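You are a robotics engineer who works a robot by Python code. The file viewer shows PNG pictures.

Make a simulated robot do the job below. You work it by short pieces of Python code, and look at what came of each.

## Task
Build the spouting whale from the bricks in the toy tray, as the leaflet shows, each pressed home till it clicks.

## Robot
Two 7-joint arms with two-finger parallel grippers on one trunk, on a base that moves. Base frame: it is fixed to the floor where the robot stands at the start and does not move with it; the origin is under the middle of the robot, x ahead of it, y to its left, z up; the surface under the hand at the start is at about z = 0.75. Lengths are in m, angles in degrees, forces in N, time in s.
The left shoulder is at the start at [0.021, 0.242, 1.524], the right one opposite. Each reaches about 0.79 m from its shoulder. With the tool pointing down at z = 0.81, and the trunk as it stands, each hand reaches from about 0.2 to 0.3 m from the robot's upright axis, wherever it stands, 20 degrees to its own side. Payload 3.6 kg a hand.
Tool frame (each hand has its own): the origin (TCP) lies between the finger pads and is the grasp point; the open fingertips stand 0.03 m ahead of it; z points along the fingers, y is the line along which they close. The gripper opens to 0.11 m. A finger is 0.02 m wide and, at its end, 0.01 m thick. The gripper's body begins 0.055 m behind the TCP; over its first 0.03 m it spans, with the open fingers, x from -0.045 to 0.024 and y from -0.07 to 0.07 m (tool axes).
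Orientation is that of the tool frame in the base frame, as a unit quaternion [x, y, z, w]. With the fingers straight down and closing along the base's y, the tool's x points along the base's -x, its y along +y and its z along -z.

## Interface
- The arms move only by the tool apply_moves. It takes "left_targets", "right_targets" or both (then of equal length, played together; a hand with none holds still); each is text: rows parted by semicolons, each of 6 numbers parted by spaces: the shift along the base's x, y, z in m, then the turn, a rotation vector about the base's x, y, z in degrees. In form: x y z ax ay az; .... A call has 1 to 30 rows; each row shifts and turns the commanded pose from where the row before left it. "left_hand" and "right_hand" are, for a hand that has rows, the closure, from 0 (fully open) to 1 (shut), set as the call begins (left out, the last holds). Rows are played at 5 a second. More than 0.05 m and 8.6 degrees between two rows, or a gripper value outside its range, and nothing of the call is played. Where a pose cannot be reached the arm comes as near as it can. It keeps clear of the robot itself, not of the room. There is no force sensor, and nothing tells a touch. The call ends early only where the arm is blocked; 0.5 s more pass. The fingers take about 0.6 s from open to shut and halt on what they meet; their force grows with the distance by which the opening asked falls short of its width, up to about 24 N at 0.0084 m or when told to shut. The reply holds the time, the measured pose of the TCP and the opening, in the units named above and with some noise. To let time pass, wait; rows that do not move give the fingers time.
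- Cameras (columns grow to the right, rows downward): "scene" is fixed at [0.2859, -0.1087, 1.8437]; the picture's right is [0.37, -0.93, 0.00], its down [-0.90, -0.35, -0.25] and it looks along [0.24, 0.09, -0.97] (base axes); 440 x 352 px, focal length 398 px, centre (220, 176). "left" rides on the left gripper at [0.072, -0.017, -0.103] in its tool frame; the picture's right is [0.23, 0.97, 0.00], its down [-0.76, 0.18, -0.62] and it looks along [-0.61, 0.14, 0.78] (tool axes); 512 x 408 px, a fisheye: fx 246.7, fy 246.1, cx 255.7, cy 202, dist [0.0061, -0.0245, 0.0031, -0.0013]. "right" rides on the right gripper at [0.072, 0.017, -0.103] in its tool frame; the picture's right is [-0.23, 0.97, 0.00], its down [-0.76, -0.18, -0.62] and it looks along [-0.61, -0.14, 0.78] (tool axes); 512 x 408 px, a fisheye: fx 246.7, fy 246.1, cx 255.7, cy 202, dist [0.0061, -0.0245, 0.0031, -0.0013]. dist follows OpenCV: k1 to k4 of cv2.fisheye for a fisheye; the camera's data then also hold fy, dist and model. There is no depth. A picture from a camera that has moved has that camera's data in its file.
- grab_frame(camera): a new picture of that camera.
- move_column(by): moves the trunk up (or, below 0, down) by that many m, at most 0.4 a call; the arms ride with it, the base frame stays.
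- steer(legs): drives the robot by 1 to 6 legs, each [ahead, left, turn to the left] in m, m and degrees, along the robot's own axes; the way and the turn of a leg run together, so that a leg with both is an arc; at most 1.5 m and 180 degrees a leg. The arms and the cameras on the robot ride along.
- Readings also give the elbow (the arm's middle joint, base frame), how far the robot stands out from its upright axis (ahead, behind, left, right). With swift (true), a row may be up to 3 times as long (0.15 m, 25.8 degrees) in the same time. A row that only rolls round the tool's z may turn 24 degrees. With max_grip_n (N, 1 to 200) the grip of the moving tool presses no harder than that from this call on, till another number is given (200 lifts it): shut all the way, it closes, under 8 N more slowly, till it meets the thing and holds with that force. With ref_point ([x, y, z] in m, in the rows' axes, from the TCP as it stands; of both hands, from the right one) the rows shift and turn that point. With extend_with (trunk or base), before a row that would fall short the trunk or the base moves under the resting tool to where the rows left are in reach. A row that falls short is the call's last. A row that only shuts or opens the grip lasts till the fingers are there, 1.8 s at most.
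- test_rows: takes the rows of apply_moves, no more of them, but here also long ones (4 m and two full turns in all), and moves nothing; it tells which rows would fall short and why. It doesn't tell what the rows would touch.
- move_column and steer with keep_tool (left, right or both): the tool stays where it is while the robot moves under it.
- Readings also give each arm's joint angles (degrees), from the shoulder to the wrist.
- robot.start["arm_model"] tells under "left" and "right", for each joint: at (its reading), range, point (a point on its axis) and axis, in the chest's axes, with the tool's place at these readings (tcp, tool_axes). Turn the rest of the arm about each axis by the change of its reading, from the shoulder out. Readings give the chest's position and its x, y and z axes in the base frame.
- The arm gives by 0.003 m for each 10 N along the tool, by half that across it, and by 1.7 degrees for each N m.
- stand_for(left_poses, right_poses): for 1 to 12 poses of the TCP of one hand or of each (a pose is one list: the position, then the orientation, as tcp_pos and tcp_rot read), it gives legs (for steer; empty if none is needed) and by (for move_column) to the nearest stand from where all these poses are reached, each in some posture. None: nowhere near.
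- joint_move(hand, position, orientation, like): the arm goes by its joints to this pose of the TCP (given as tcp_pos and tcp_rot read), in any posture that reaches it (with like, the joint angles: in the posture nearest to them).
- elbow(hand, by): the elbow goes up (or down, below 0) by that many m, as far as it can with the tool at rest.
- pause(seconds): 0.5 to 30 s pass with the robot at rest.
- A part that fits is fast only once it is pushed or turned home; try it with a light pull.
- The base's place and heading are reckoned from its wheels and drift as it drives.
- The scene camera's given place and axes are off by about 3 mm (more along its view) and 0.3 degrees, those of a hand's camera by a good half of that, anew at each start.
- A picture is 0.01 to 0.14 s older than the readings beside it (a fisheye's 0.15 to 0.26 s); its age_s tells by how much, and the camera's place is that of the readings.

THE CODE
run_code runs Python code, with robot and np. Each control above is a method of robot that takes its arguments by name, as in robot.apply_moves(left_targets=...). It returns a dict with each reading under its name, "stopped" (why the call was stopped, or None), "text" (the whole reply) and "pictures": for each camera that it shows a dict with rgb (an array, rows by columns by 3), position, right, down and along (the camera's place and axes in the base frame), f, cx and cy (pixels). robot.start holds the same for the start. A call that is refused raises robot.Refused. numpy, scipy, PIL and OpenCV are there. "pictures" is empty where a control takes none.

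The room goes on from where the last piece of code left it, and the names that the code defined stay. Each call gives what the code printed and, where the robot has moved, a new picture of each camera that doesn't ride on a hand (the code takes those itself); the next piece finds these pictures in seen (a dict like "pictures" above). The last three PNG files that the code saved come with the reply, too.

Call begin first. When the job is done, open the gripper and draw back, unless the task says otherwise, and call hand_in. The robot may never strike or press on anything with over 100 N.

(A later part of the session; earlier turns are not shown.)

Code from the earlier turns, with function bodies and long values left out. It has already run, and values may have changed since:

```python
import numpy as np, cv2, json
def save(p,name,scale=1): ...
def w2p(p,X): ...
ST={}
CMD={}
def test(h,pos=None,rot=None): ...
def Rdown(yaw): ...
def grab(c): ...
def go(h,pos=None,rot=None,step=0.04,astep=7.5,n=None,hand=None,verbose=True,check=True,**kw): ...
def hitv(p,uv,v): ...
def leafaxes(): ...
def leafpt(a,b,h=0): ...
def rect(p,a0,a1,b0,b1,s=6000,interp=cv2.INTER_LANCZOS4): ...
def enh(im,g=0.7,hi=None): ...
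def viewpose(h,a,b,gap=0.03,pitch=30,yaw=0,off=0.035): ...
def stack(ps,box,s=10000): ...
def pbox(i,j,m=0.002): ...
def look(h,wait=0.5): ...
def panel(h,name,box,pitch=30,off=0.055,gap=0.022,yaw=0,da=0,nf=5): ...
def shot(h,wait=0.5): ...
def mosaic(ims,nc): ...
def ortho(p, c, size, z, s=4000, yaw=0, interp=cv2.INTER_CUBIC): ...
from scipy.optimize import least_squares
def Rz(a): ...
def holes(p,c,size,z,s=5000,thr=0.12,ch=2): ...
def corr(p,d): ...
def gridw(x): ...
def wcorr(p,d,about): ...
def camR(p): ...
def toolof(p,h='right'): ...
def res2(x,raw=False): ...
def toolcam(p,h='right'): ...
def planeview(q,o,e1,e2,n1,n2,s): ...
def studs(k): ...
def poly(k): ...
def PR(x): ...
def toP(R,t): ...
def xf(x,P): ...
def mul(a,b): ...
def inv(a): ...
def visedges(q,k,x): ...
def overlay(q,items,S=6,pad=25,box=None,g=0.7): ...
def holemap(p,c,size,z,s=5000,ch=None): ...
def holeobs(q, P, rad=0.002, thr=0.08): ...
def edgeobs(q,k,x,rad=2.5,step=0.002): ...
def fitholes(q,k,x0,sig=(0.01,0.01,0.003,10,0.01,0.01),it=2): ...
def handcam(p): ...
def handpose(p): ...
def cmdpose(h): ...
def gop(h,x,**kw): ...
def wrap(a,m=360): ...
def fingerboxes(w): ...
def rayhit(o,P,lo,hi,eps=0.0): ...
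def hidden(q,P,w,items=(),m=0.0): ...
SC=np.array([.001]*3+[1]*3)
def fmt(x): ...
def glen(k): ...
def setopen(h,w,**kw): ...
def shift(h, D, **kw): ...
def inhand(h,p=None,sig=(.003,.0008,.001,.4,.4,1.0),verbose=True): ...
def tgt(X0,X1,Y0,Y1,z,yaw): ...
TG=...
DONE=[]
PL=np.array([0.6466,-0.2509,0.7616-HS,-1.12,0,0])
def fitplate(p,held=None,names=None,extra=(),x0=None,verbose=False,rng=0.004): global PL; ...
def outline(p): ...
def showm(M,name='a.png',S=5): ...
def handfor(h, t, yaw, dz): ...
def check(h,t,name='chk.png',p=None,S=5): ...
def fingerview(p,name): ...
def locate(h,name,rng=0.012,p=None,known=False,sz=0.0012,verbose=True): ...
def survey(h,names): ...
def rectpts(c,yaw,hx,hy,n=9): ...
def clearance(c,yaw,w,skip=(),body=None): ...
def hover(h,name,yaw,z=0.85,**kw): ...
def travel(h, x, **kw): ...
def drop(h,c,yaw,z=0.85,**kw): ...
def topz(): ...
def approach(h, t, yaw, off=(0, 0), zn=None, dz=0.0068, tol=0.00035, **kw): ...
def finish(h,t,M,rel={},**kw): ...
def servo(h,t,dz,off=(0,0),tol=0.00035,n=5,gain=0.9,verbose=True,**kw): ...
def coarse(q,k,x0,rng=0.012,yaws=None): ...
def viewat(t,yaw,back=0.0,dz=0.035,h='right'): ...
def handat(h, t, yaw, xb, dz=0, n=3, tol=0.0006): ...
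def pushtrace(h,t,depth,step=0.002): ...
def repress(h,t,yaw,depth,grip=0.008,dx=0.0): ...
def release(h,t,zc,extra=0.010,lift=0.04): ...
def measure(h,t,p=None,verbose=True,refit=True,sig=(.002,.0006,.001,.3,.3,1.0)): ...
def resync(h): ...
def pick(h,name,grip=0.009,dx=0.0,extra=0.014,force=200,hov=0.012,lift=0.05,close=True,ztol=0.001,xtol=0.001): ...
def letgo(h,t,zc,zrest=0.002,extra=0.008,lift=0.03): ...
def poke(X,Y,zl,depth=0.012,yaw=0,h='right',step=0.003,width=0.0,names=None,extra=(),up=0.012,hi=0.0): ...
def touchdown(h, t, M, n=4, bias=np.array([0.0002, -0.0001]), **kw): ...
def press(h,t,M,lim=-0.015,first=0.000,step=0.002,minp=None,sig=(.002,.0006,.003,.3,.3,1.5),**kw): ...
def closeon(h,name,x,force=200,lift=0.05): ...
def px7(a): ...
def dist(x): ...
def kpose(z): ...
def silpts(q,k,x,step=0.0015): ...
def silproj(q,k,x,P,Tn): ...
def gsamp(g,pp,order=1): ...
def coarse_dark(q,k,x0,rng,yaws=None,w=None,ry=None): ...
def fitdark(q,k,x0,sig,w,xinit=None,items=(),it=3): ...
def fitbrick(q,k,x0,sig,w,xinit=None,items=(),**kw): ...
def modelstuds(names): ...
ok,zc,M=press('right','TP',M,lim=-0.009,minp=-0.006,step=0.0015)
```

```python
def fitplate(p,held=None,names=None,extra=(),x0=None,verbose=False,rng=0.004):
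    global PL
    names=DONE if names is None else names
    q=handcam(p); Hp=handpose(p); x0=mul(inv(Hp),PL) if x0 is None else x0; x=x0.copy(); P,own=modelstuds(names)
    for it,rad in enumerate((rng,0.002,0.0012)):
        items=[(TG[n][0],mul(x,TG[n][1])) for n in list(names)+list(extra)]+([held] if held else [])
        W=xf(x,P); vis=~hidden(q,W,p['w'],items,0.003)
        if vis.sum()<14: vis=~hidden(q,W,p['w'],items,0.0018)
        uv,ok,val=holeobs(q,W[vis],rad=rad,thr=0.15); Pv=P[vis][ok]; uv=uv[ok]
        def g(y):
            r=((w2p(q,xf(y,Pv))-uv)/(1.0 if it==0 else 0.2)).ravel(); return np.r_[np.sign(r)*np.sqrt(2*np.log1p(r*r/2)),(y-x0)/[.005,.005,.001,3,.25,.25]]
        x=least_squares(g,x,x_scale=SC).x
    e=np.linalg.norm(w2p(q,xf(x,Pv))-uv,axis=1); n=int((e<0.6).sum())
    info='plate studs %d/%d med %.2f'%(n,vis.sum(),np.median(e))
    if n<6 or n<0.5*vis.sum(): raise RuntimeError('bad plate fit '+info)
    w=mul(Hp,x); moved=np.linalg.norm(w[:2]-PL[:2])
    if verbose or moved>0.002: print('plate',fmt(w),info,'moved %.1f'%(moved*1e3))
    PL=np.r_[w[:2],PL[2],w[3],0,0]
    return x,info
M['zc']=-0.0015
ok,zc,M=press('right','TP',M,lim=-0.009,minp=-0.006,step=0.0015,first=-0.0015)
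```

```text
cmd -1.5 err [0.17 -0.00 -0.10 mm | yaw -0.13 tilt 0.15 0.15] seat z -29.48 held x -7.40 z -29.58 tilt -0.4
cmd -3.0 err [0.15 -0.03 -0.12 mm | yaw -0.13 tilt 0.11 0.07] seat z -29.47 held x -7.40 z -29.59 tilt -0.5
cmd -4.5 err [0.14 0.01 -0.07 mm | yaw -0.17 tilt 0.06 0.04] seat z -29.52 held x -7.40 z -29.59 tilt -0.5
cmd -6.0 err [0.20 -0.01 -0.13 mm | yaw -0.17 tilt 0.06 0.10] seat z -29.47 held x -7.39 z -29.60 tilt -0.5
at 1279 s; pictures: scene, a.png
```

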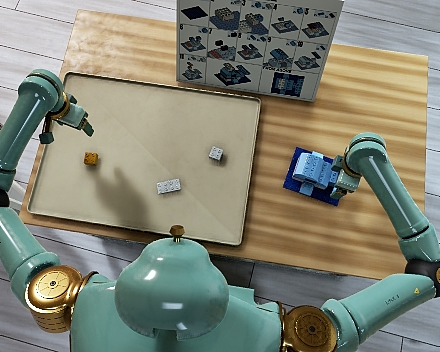

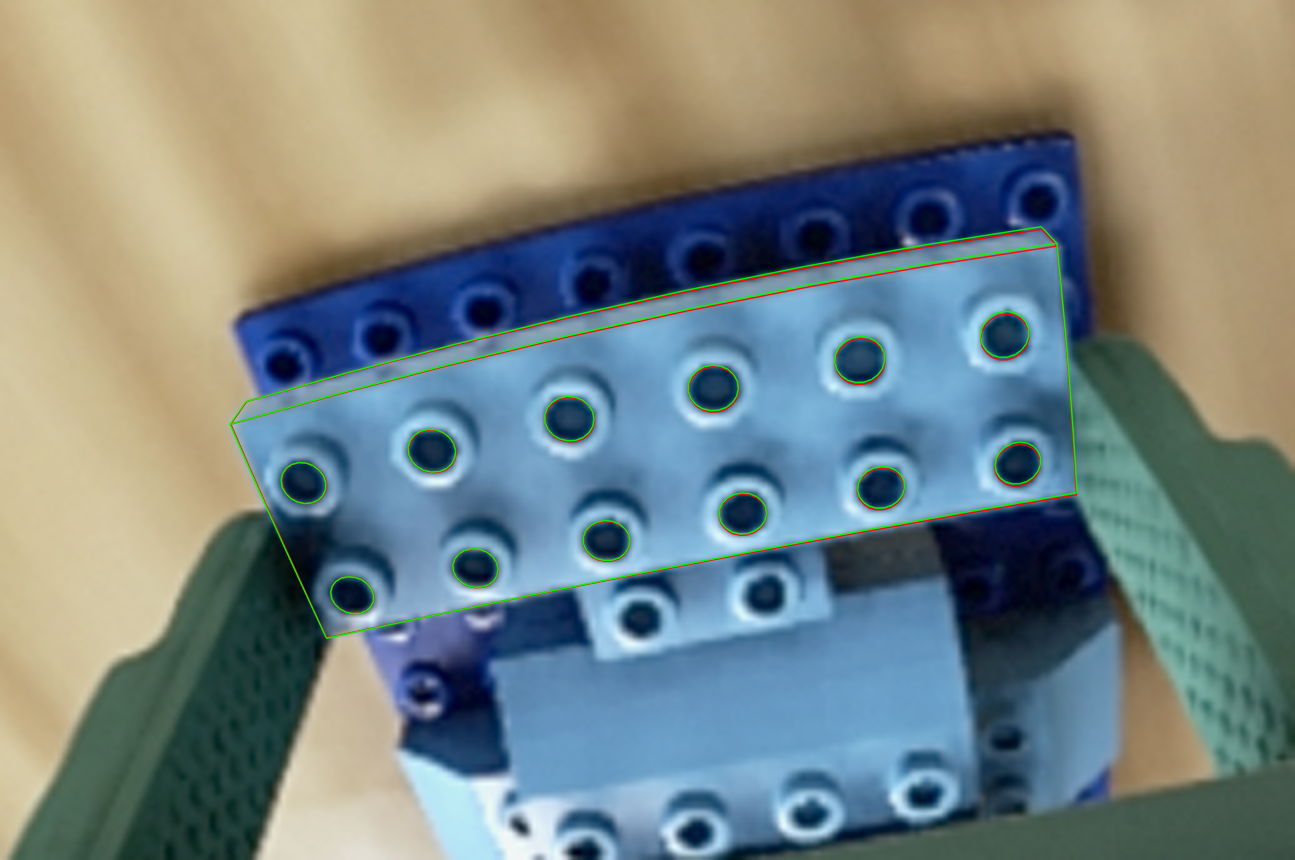

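```python
release('right','TP',zc+0.001,extra=0.014); e=check('right','TP'); DONE.append('TP')
go('right',np.r_[CMD['right'][0][:2],0.90],step=0.02); resync('right')
travel('right',[0.61,-0.05,0.90,0,0,0])
hover('right','w22',0,z=0.84)
p,x=pick('right','w22',grip=0.008)
assert abs(x[0])<0.002 and p['w']<0.0315
M=approach('right','SP',0)
```

```text
check TP [0.36 -0.20 -0.78 mm | yaw -0.05 tilt -0.18 -0.05] holes 12/12 0.06 edges 129 0.16 plate studs 12/14 med 0.12
right at [ 0.6577 -0.3101  0.8996] err mm [ 0.  -1.3 -0.4] deg [ 0.19  0.22 -0.14] w 0.11 t 1283.0
resync [ 0.6 -1.  -0.8]
right joints [115.2, 24.5, -91.1, 96.7, 133.4, -111.4, 121.3] elbow [0.5551, -0.3345, 1.0805] chest [0.174, -0.0663, 1.0473]
hover w22 yaw 0.7 clear [(np.float64(69.0), 'rim'), (np.float64(100.9), 'wp'), (np.float64(170.0), 'rim')]
right joints [107.8, 9.6, -91.4, 82.7, 124.7, -107.9, 119.5] elbow [0.5584, -0.2499, 1.0399] chest [0.1765, -0.065, 1.0446]
  pick w22 [0.88 0.02 -63.76 mm | yaw 0.34 tilt -0.22 -0.19]
  pick w22 [-0.08 -0.59 -36.72 mm | yaw -0.41 tilt -0.16 -0.21]
  pick w22 [0.30 -0.51 -35.25 mm | yaw -0.02 tilt -0.43 0.28]
held w22 [0.76 -0.39 -35.22 mm | yaw 0.21 tilt -0.03 0.18] tip above underside 8.9 holes 4/4 0.30 edges 64 0.17 w 0.0308
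right joints [110.0, 51.5, -86.8, 104.0, 131.5, -115.9, 102.8] elbow [0.5066, -0.4695, 1.0531] chest [0.1743, -0.0644, 1.0472]
plate [657.74 -253.39 757.22 mm | yaw 1.53 tilt -0.12 0.22] plate studs 32/34 med 0.15 moved 1.3
SP err [0.28 1.53 10.27 mm | yaw 0.07 tilt 0.22 -0.30] | in hand [0.58 -0.35 -34.93 mm | yaw 0.38 tilt -0.23 0.10] plate studs 31/32 med 0.15
SP err [0.45 0.39 7.38 mm | yaw 0.10 tilt 0.16 -0.34] | in hand [0.64 -0.35 -35.03 mm | yaw 0.40 tilt -0.23 0.09] plate studs 30/32 med 0.21
SP err [0.26 -0.64 7.11 mm | yaw 0.05 tilt 0.10 0.16] | in hand [0.48 -0.25 -34.79 mm | yaw 0.35 tilt -0.11 0.11] plate studs 29/32 med 0.21
SP err [-0.29 -0.12 6.23 mm | yaw 0.09 tilt -0.53 0.04] | in hand [0.61 -0.36 -34.96 mm | yaw 0.40 tilt -0.26 0.02] plate studs 30/32 med 0.19
SP err [0.46 -0.75 8.08 mm | yaw 0.02 tilt 0.24 0.27] | in hand [0.43 -0.20 -34.67 mm | yaw 0.31 tilt -0.04 0.09] plate studs 30/32 med 0.21
SP err [0.57 -0.65 6.68 mm | yaw 0.08 tilt 0.29 -0.20] | in hand [0.51 -0.26 -34.83 mm | yaw 0.35 tilt -0.11 0.07] plate studs 30/32 med 0.16
SP err [0.04 -0.23 6.85 mm | yaw 0.14 tilt -0.29 -0.38] | in hand [0.62 -0.35 -35.00 mm | yaw 0.41 tilt -0.23 0.05] plate studs 29/32 med 0.16
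at 1307 s; pictures: scene, held.png, outline.png, a.png
```

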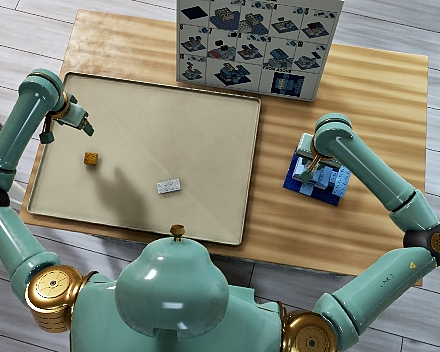

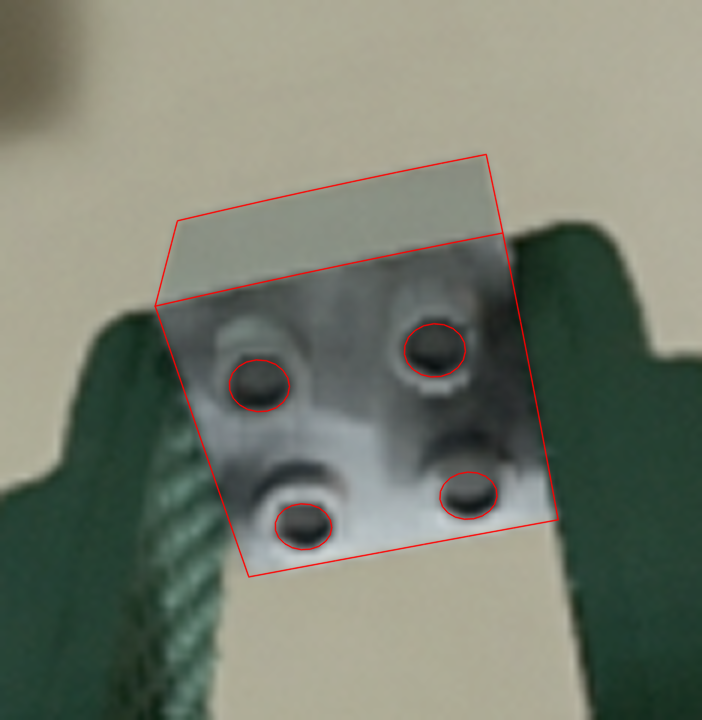

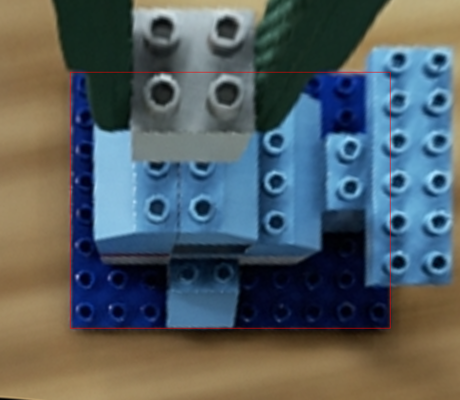

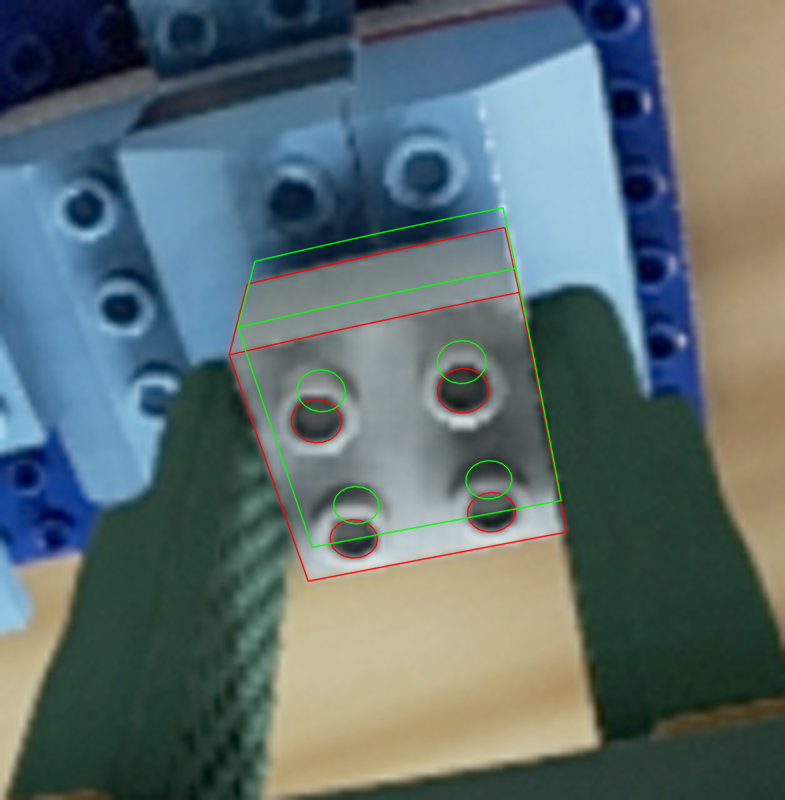

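```python
ok,zc,M=finish('right','SP',M); assert ok
go('right',np.r_[CMD['right'][0][:2],0.91],step=0.02); resync('right')
travel('right',[0.55,-0.05,0.90,34,0,0])
hover('right','wp',34,z=0.83)
p,x=locate('right','wp',0.006,known=True)
p,x=pick('right','wp',grip=0.0035,ztol=0.0004)
```

```text
touch cmd 2.2 [0.53 -0.22 3.16 mm | yaw 0.00 tilt -0.35 -0.37]
cmd 0.0 err [0.51 -0.18 2.54 mm | yaw 0.10 tilt -0.36 -0.50] seat z -37.43 held x 0.55 z -34.89 tilt 0.1
cmd -2.0 err [0.55 -0.19 2.03 mm | yaw 0.09 tilt -0.38 -0.51] seat z -36.93 held x 0.56 z -34.91 tilt 0.1
cmd -4.0 err [0.45 -0.18 -0.05 mm | yaw 0.09 tilt -0.30 -0.45] seat z -34.65 held x 0.44 z -34.70 tilt 0.1
cmd -6.0 err [0.41 -0.15 -0.08 mm | yaw 0.12 tilt -0.22 -0.48] seat z -34.61 held x 0.42 z -34.70 tilt 0.2
cmd -8.0 err [0.41 -0.14 -0.12 mm | yaw 0.12 tilt -0.17 -0.42] seat z -34.55 held x 0.40 z -34.68 tilt 0.2
plate [656.23 -252.47 757.18 mm | yaw 1.59 tilt -0.10 0.17] plate studs 33/34 med 0.16 moved 2.0
check SP [0.01 -0.17 0.13 mm | yaw 0.23 tilt -0.39 -0.04] holes 4/4 0.07 edges 116 0.28 plate studs 33/34 med 0.16
right at [ 0.6578 -0.2214  0.9124] err mm [ 1.6 -0.1  2.4] deg [0.11 0.01 0.36] w 0.0416 t 1316.7
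resync [1.6 0.7 1.9]
right joints [111.5, 25.5, -85.7, 109.9, 134.2, -116.1, 102.3] elbow [0.554, -0.3392, 1.0626] chest [0.1749, -0.0658, 1.0456]
hover wp yaw 33.9 clear [(np.float64(99.5), 'rim'), (np.float64(172.3), 'y22'), (np.float64(172.3), 'rim')]
right joints [103.5, -7.9, -90.4, 86.2, 121.5, -109.5, 108.3] elbow [0.5292, -0.1608, 1.0194] chest [0.1759, -0.066, 1.0468]
wp in hand frame [2.04 -0.96 -71.51 mm | yaw 0.39 tilt 0.00 0.02] world [474.26 124.24 754.94 mm | yaw 34.24 tilt -0.04 -0.01] holes 7/8 0.10 edges 87 0.17 score 0.83
  pick wp [1.33 -0.85 -46.13 mm | yaw -0.25 tilt -0.06 -0.14]
  pick wp [0.46 -0.75 -34.08 mm | yaw -0.30 tilt -0.11 -0.10]
  pick wp [-0.01 0.43 -29.54 mm | yaw 0.32 tilt -0.04 -0.16]
held wp [0.35 -0.34 -29.90 mm | yaw 0.16 tilt -0.05 -0.32] tip above underside 3.6 holes 8/8 0.12 edges 103 0.22 w 0.0629
at 1329 s; pictures: scene, a.png, chk.png, held.png
```

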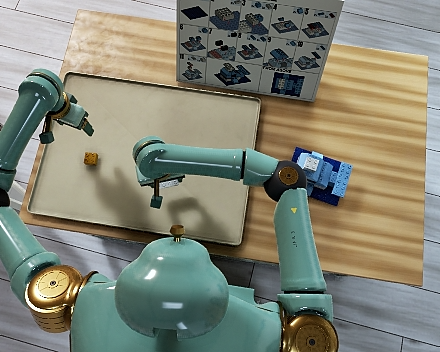

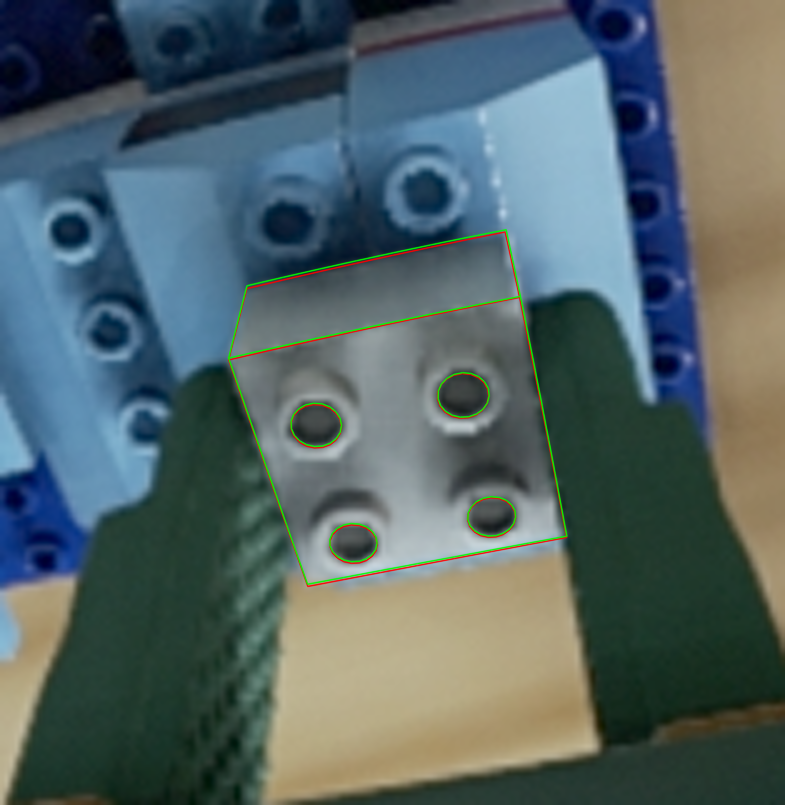

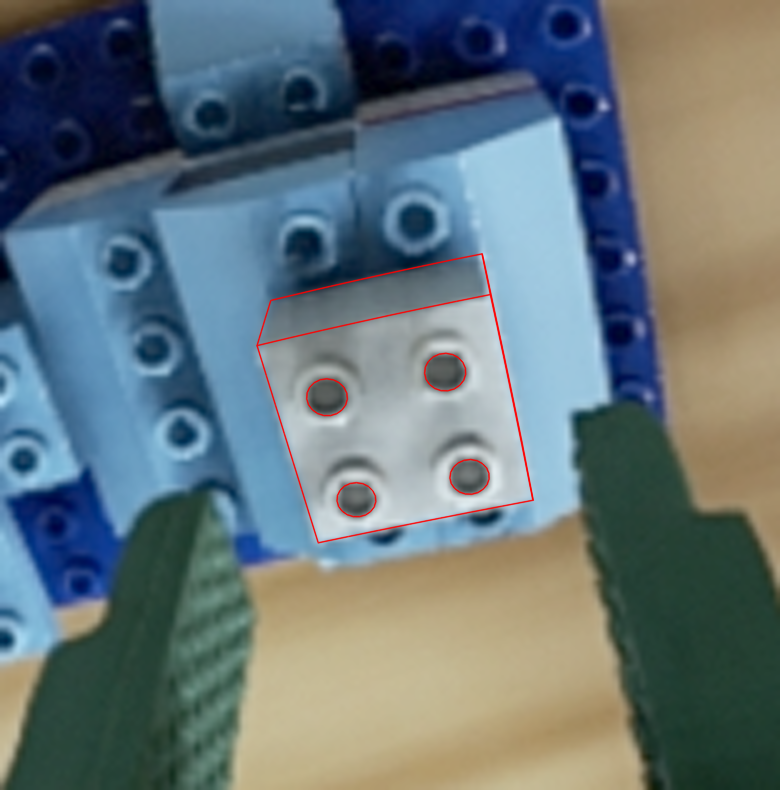

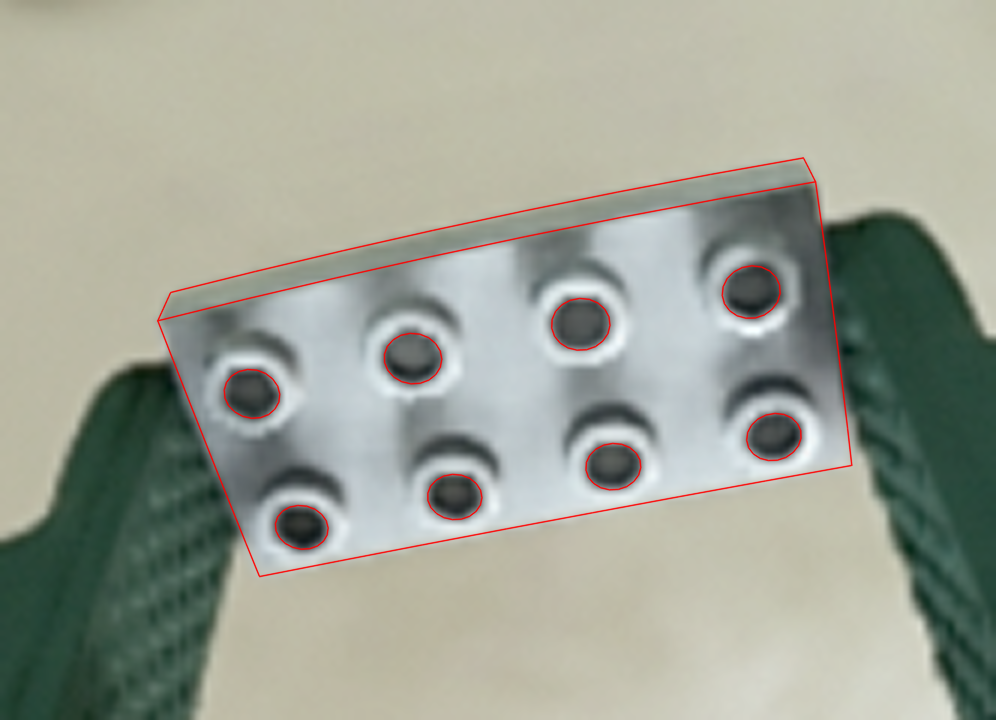

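```python
M=approach('right','WP',90)
```

```text
right joints [94.0, 48.6, -62.8, 104.0, 138.6, -138.8, 27.0] elbow [0.5109, -0.4603, 1.0012] chest [0.1761, -0.0658, 1.0464]
plate [657.46 -252.88 757.38 mm | yaw 1.59 tilt -0.26 0.11] plate studs 29/30 med 0.10 moved 1.3
WP err [-2.30 1.21 9.16 mm | yaw -0.08 tilt -0.13 -0.20] | in hand [0.10 -0.44 -29.56 mm | yaw 0.17 tilt -0.09 -0.16] plate studs 26/27 med 0.15
WP err [0.07 0.54 6.61 mm | yaw -0.04 tilt -0.23 -0.25] | in hand [0.12 -0.44 -29.60 mm | yaw 0.16 tilt -0.11 -0.19] plate studs 26/27 med 0.13
WP err [0.17 -0.01 6.75 mm | yaw 0.49 tilt 0.34 -0.01] | in hand [0.10 -0.43 -29.57 mm | yaw 0.18 tilt -0.07 -0.17] plate studs 23/25 med 0.11
WP err [0.08 -0.19 6.66 mm | yaw -0.04 tilt -0.07 0.22] | in hand [0.14 -0.43 -29.62 mm | yaw 0.17 tilt -0.07 -0.20] plate studs 24/25 med 0.11
at 1337 s; pictures: scene, outline.png, a.png
```

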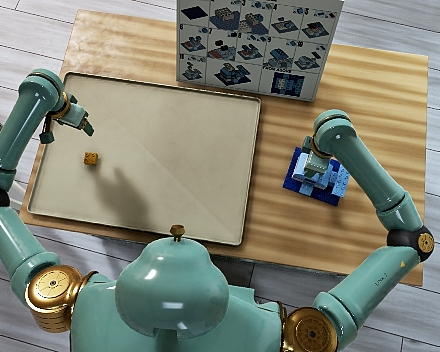

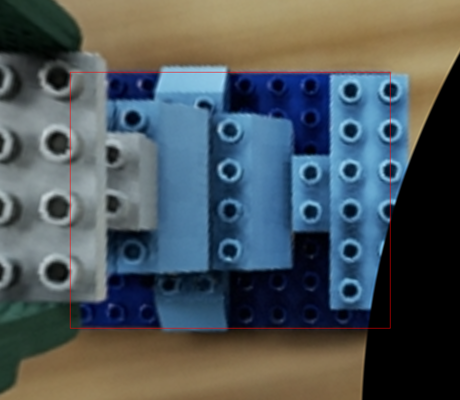

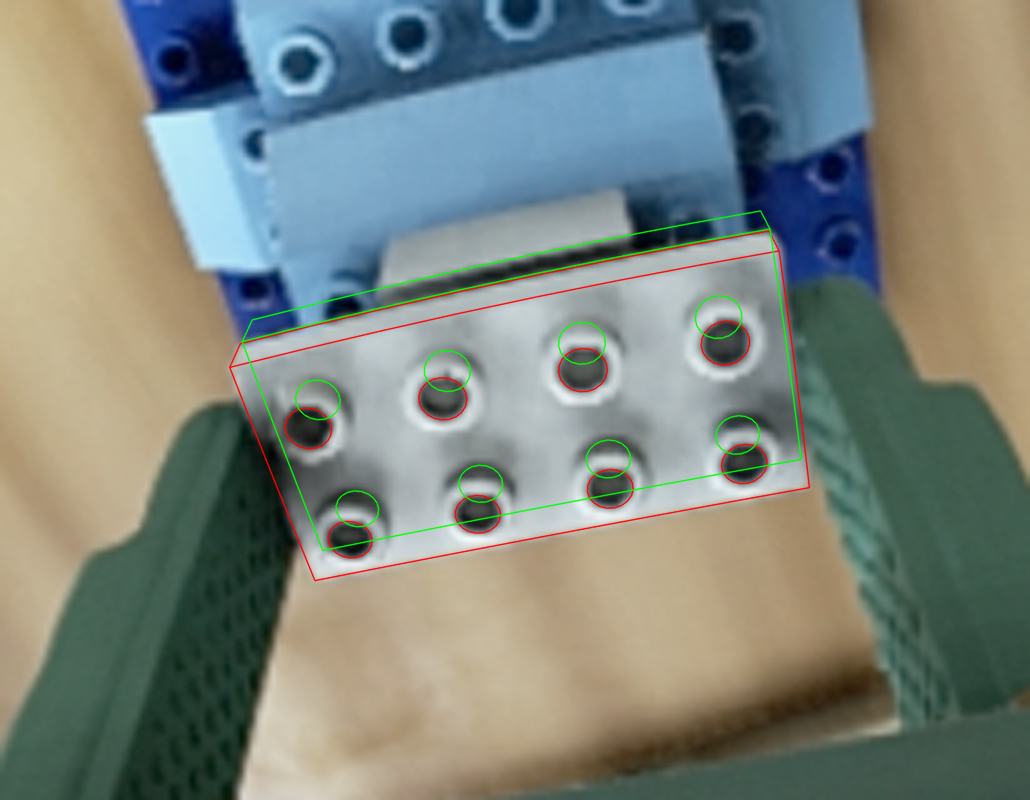

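```python
ok,zc,M=finish('right','WP',M,minp=-0.008,lim=-0.012); assert ok
poke(3,4,14,depth=0.010,yaw=90)
go('right',np.r_[CMD['right'][0][:2],0.90],step=0.02)
poke(8.45,4,7,depth=0.006,step=0.002,yaw=0,up=0.03)
go('right',np.r_[CMD['right'][0][:2],0.91],step=0.02)
```

```text
touch cmd 2.2 [0.30 -0.02 2.86 mm | yaw -0.07 tilt 0.03 0.27]
cmd 0.0 err [0.22 -0.03 2.65 mm | yaw -0.06 tilt 0.02 0.17] seat z -32.23 held x 0.11 z -29.59 tilt -0.1
cmd -2.0 err [0.25 0.05 2.41 mm | yaw -0.04 tilt -0.16 0.10] seat z -32.04 held x 0.15 z -29.63 tilt -0.2
cmd -4.0 err [0.31 0.01 -0.23 mm | yaw -0.09 tilt -0.21 0.17] seat z -29.38 held x 0.13 z -29.60 tilt -0.1
cmd -6.0 err [0.29 0.00 -0.23 mm | yaw -0.07 tilt -0.29 0.18] seat z -29.37 held x 0.12 z -29.60 tilt -0.1
cmd -8.0 err [0.32 0.03 -0.25 mm | yaw -0.08 tilt -0.38 0.02] seat z -29.36 held x 0.12 z -29.60 tilt -0.1
check WP [0.05 -0.13 0.13 mm | yaw -0.09 tilt -0.15 0.10] holes 8/8 0.08 edges 108 0.16 plate studs 28/29 med 0.12
poke 3 4 tip over seated stud top (cmd:mm) -1:0.19 -4:0.14 -7:0.09 -10:0.17 | back at -3: 0.12 xy [ 0.1 -0.5]
right at [ 0.6566 -0.2201  0.897 ] err mm [-1.6 -1.3 -3. ] deg [-0.1   0.16  0.19] w 0.0001 t 1357.9
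right joints [104.7, 63.7, -77.9, 105.2, 134.4, -123.7, 95.7] elbow [0.4612, -0.5205, 1.0412] chest [0.1744, -0.0663, 1.0469]
poke 8.45 4 tip over seated stud top (cmd:mm) -1:-0.49 -3:-0.51 -5:-0.63 -6:-0.63 | back at -3: -0.64 xy [-0.6  0.7]
right at [ 0.6577 -0.3093  0.9101] err mm [-3.9 -2.   0.1] deg [ 0.06 -0.22  0.21] w 0.0001 t 1371.8
at 1372 s; pictures: scene, a.png, chk.png
```

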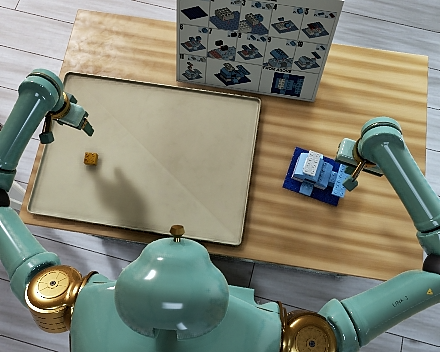

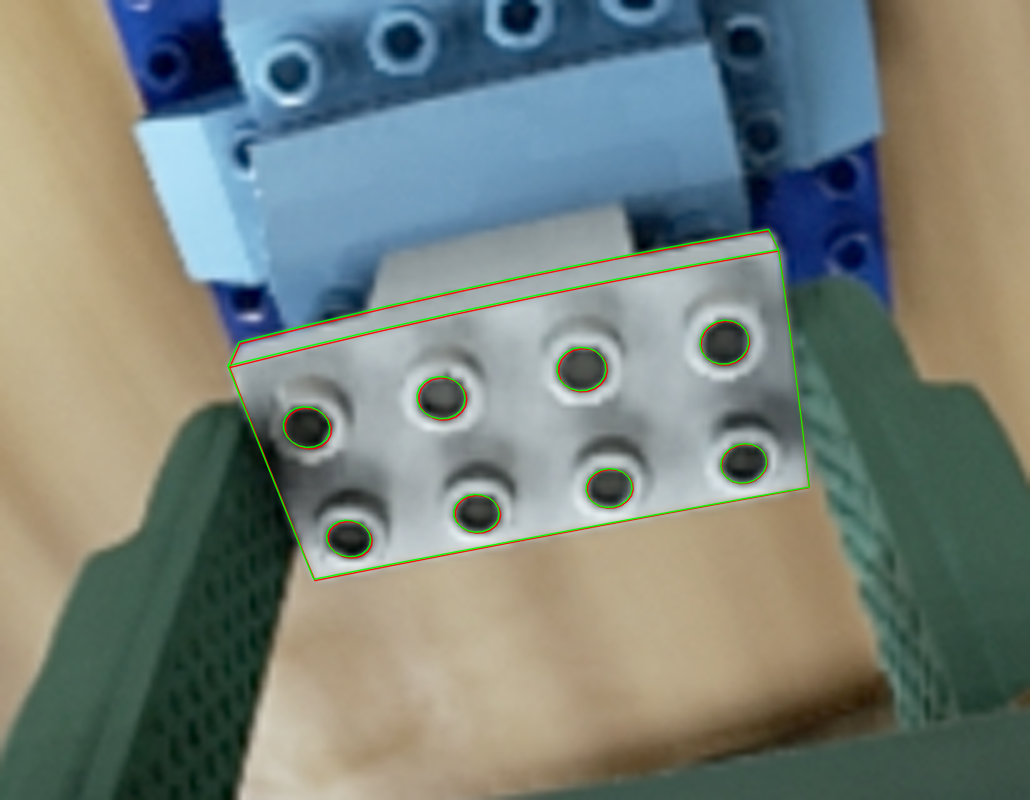

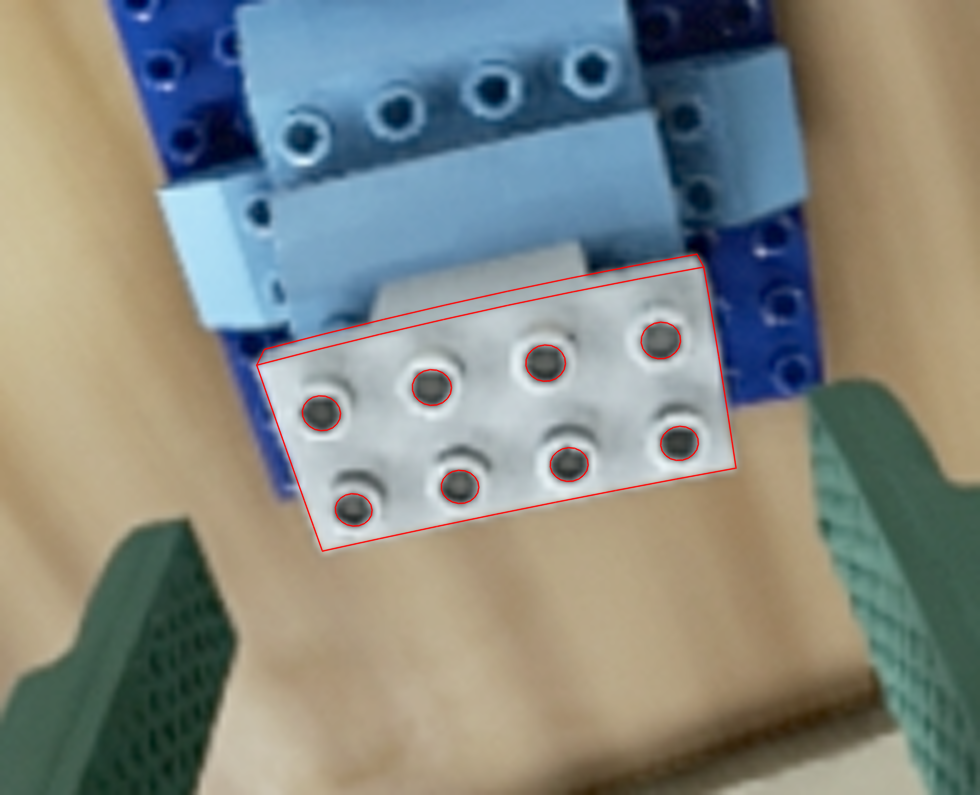

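```python
import inspect
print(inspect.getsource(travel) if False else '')
print(ST.keys() if hasattr(ST,'keys') else ST)
print(CMD)
setopen('right',0.11)
p=shot('right')
save(p,'a.png',2)
s=grab('scene')
save(s,'b.png',2)
```

```text
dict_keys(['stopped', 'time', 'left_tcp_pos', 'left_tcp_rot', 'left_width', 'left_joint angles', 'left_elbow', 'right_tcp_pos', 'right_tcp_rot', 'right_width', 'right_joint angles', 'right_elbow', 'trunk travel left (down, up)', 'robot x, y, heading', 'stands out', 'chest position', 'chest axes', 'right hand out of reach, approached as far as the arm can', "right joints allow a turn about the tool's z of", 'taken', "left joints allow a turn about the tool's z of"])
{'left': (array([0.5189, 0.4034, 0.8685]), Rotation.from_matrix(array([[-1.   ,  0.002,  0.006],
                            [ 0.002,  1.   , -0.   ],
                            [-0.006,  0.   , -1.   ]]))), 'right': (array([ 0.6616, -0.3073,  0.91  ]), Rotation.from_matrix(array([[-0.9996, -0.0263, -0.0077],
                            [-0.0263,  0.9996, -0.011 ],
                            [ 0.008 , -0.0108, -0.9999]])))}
at 1373 s; pictures: scene, a.png, b.png
```

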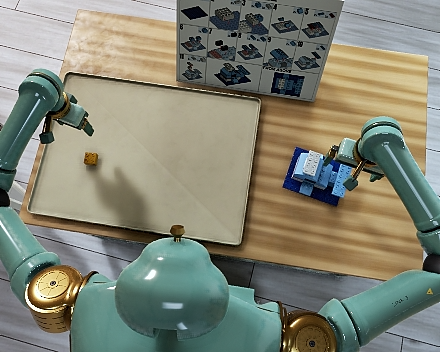

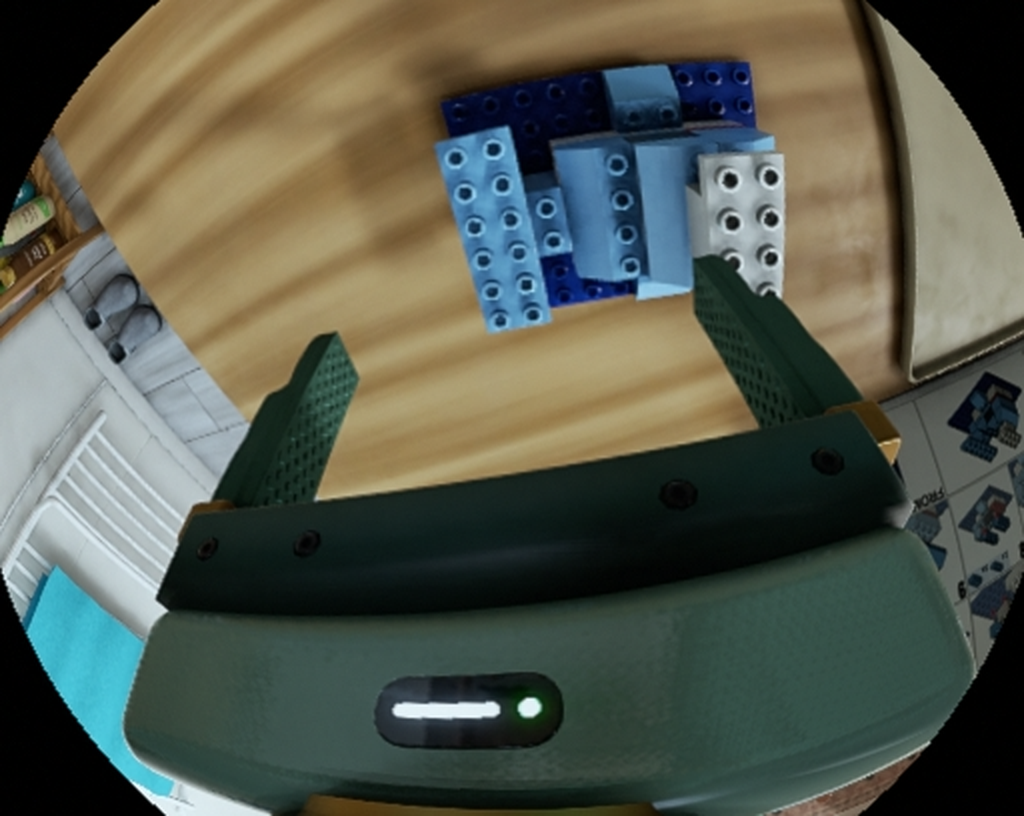

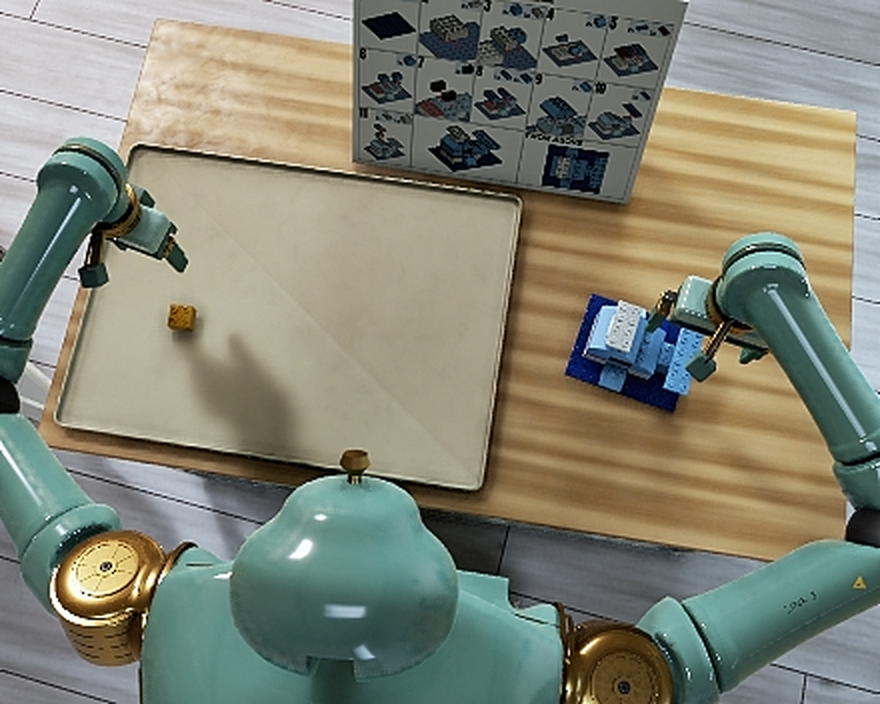

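```python
try:
    print(check('right','TP'))
except Exception as e:
    print('chk',e)
setopen('left',0.11)
for tgt in ([0.60,-0.36,0.97],[0.55,-0.42,0.99]):
    print(tgt, test('right',np.array(tgt),Rdown(0)))
```

```text
check TP [-0.10 -0.47 -1.02 mm | yaw 0.08 tilt -0.31 -0.42] holes 12/12 0.06 edges 195 0.19 plate studs 29/30 med 0.17
[-0.0001 -0.0005 -0.001   0.085  -0.3089 -0.417 ]
[0.6, -0.36, 0.97] every row is in reach
[0.55, -0.42, 0.99] every row is in reach
at 1374 s; pictures: scene, chk.png
```

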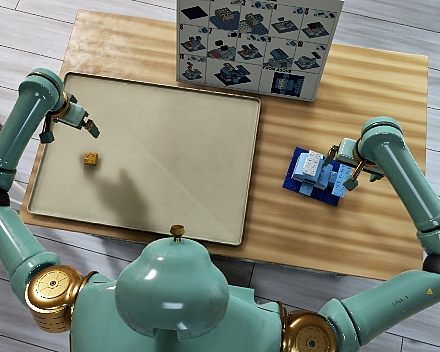

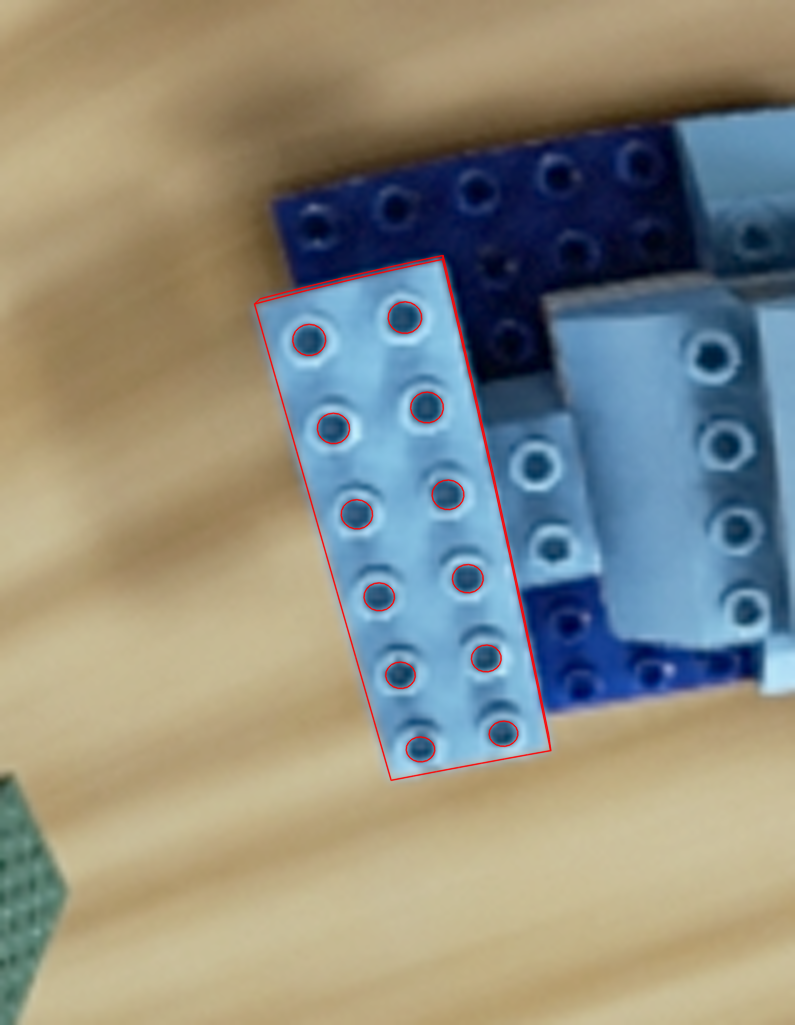

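```python
go('right',np.array([0.645,-0.315,0.96]),Rdown(0))
p=shot('right'); save(p,'a.png',2)
go('right',np.array([0.55,-0.42,0.99]),Rdown(0))
r=robot.pause(seconds=2)
print({k:r[k] for k in ['right_tcp_pos','right_width','left_tcp_pos','left_width']})
s=grab('scene'); save(s,'b.png',3)
```

```text
right at [ 0.6414 -0.3162  0.9594] err mm [-3.6 -1.2 -0.6] deg [ 0.11 -0.23  0.11] w 0.1097 t 1375.1
right at [ 0.5498 -0.422   0.9884] err mm [-0.2 -2.  -1.6] deg [ 0.23 -0.23  0.11] w 0.1097 t 1377.9
{'right_tcp_pos': [0.5503, -0.4222, 0.988], 'right_width': 0.1097, 'left_tcp_pos': [0.5193, 0.4036, 0.8691], 'left_width': 0.1101}
at 1380 s; pictures: scene, a.png, b.png
```

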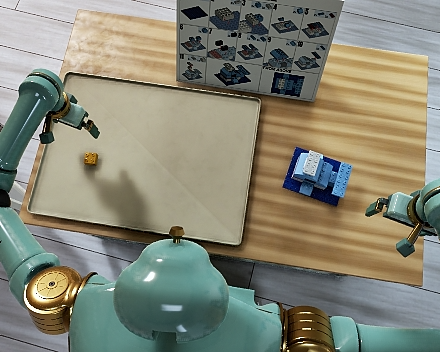

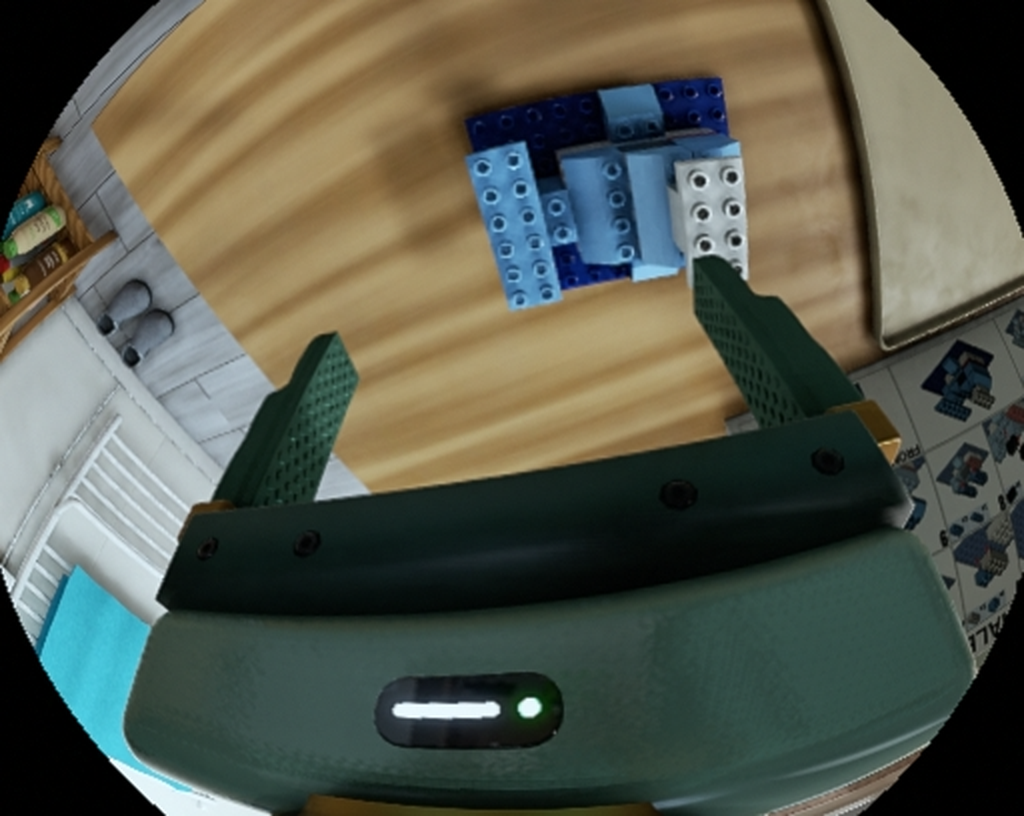

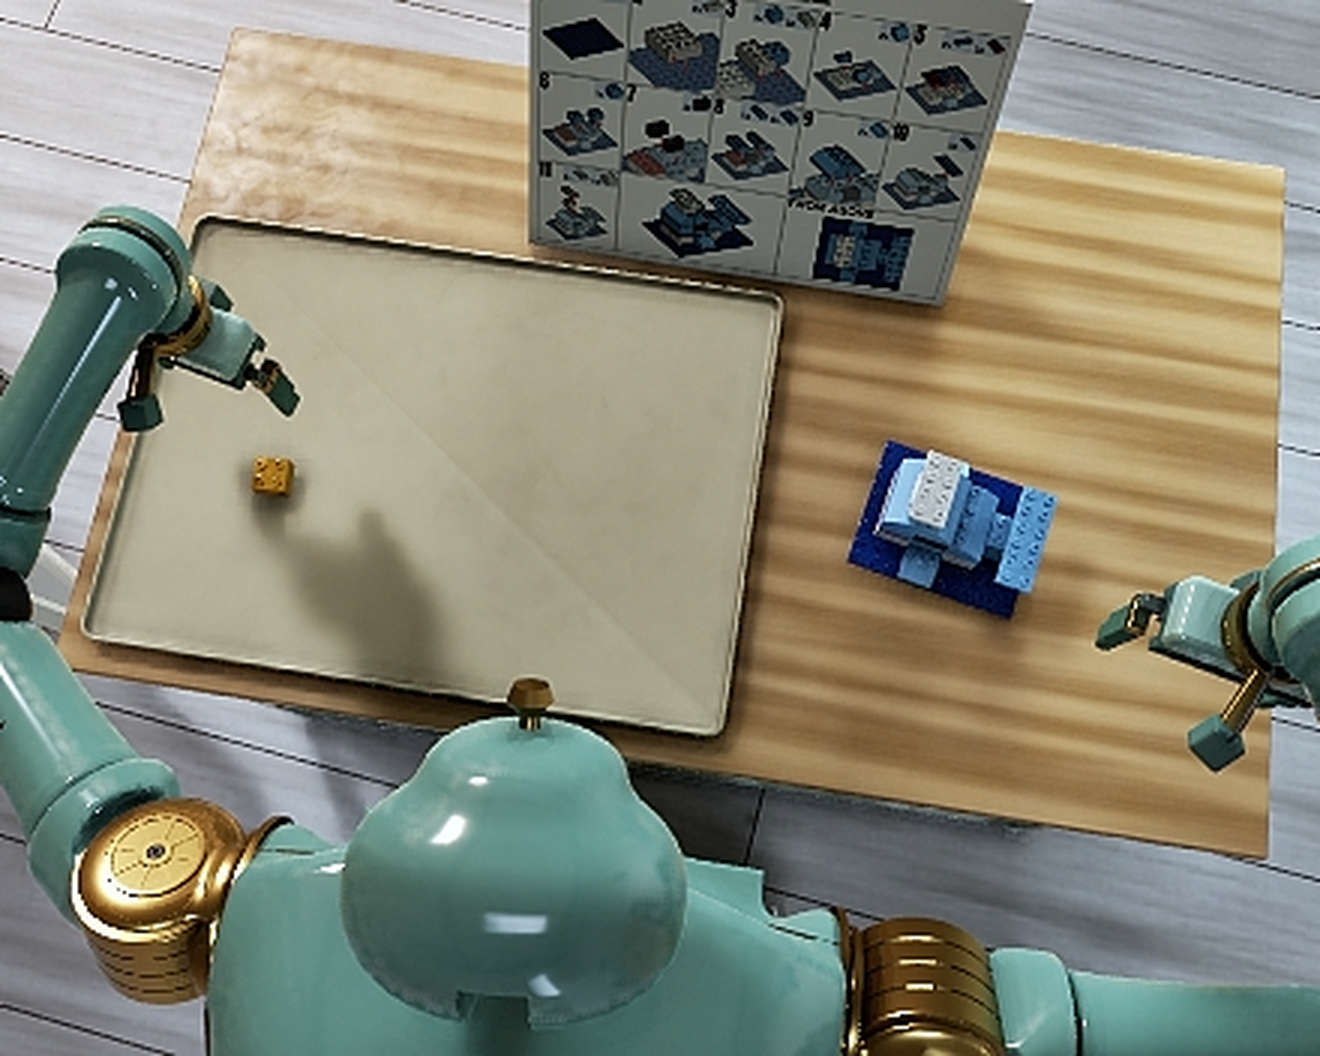

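```python
from PIL import Image
p0=robot.start['pictures']['scene']
s=grab('scene')
for k in ['position','right','down','along']:
    print(k,p0[k],s[k])
a=np.asarray(p0['rgb']); b=np.asarray(s['rgb'])
Image.fromarray(a).resize((1320,1056),Image.LANCZOS).save('a.png')
Image.fromarray(((a.astype(float)+b)/2).astype(np.uint8)).resize((1320,1056),Image.LANCZOS).save('b.png')
print(PL)
print(TG)
```

```text
position [ 0.2859 -0.1087  1.8437] [ 0.2859 -0.1087  1.8437]
right [ 0.3664 -0.9304  0.    ] [ 0.3664 -0.9304  0.    ]
down [-0.9002 -0.3545 -0.253 ] [-0.9002 -0.3545 -0.253 ]
along [ 0.2354  0.0927 -0.9675] [ 0.2354  0.0927 -0.9675]
[ 0.6563 -0.2537  0.7571  1.3516  0.      0.    ]
{'W1': ('24', array([0.016, 0.032, 0.   , 0.   , 0.   , 0.   ])), 'W2': ('24', array([-0.016,  0.032,  0.   ,  0.   ,  0.   ,  0.   ])), 'W3': ('24', array([ 0.   , -0.016,  0.   , 90.   ,  0.   ,  0.   ])), 'T1': ('22', array([ 0.   , -0.048,  0.   , 90.   ,  0.   ,  0.   ])), 'F1': ('s22', array([0.048, 0.016, 0.   , 0.   , 0.   , 0.   ])), 'F2': ('s22', array([ -0.048,   0.016,   0.   , 180.   ,   0.   ,   0.   ])), 'P1': ('p24', array([0.016 , 0.    , 0.0192, 0.    , 0.    , 0.    ])), 'P2': ('p24', array([-0.016 ,  0.    ,  0.0192,  0.    ,  0.    ,  0.    ])), 'RP': ('p24', array([ 0.    ,  0.048 ,  0.0192, 90.    ,  0.    ,  0.    ])), 'C': ('22', array([0.    , 0.016 , 0.0256, 0.    , 0.    , 0.    ])), 'T2': ('22', array([ 0.    , -0.048 ,  0.0192, 90.    ,  0.    ,  0.    ])), 'K1': ('12', array([0.024 , 0.016 , 0.0256, 0.    , 0.    , 0.    ])), 'K2': ('12', array([-0.024 ,  0.016 ,  0.0256,  0.    ,  0.    ,  0.    ])), 'B': ('24', array([ 0.    ,  0.048 ,  0.0256, 90.    ,  0.    ,  0.    ])), 'S1': ('s24', array([  0.    ,  -0.016 ,   0.0256, -90.    ,   0.    ,   0.    ])), 'S2':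 ('s24', array([ 0.    ,  0.048 ,  0.0448, 90.    ,  0.    ,  0.    ])), 'S3': ('s24', array([  0.    ,   0.016 ,   0.0448, -90.    ,   0.    ,   0.    ])), 'TP': ('p26', array([ 0.    , -0.064 ,  0.0384, 90.    ,  0.    ,  0.    ])), 'SP': ('22', array([ 0.   ,  0.032,  0.064, 90.   ,  0.   ,  0.   ])), 'WP': ('p24', array([ 0.    ,  0.032 ,  0.0832, 90.    ,  0.    ,  0.    ]))}
at 1380 s; pictures: a.png, b.png
```

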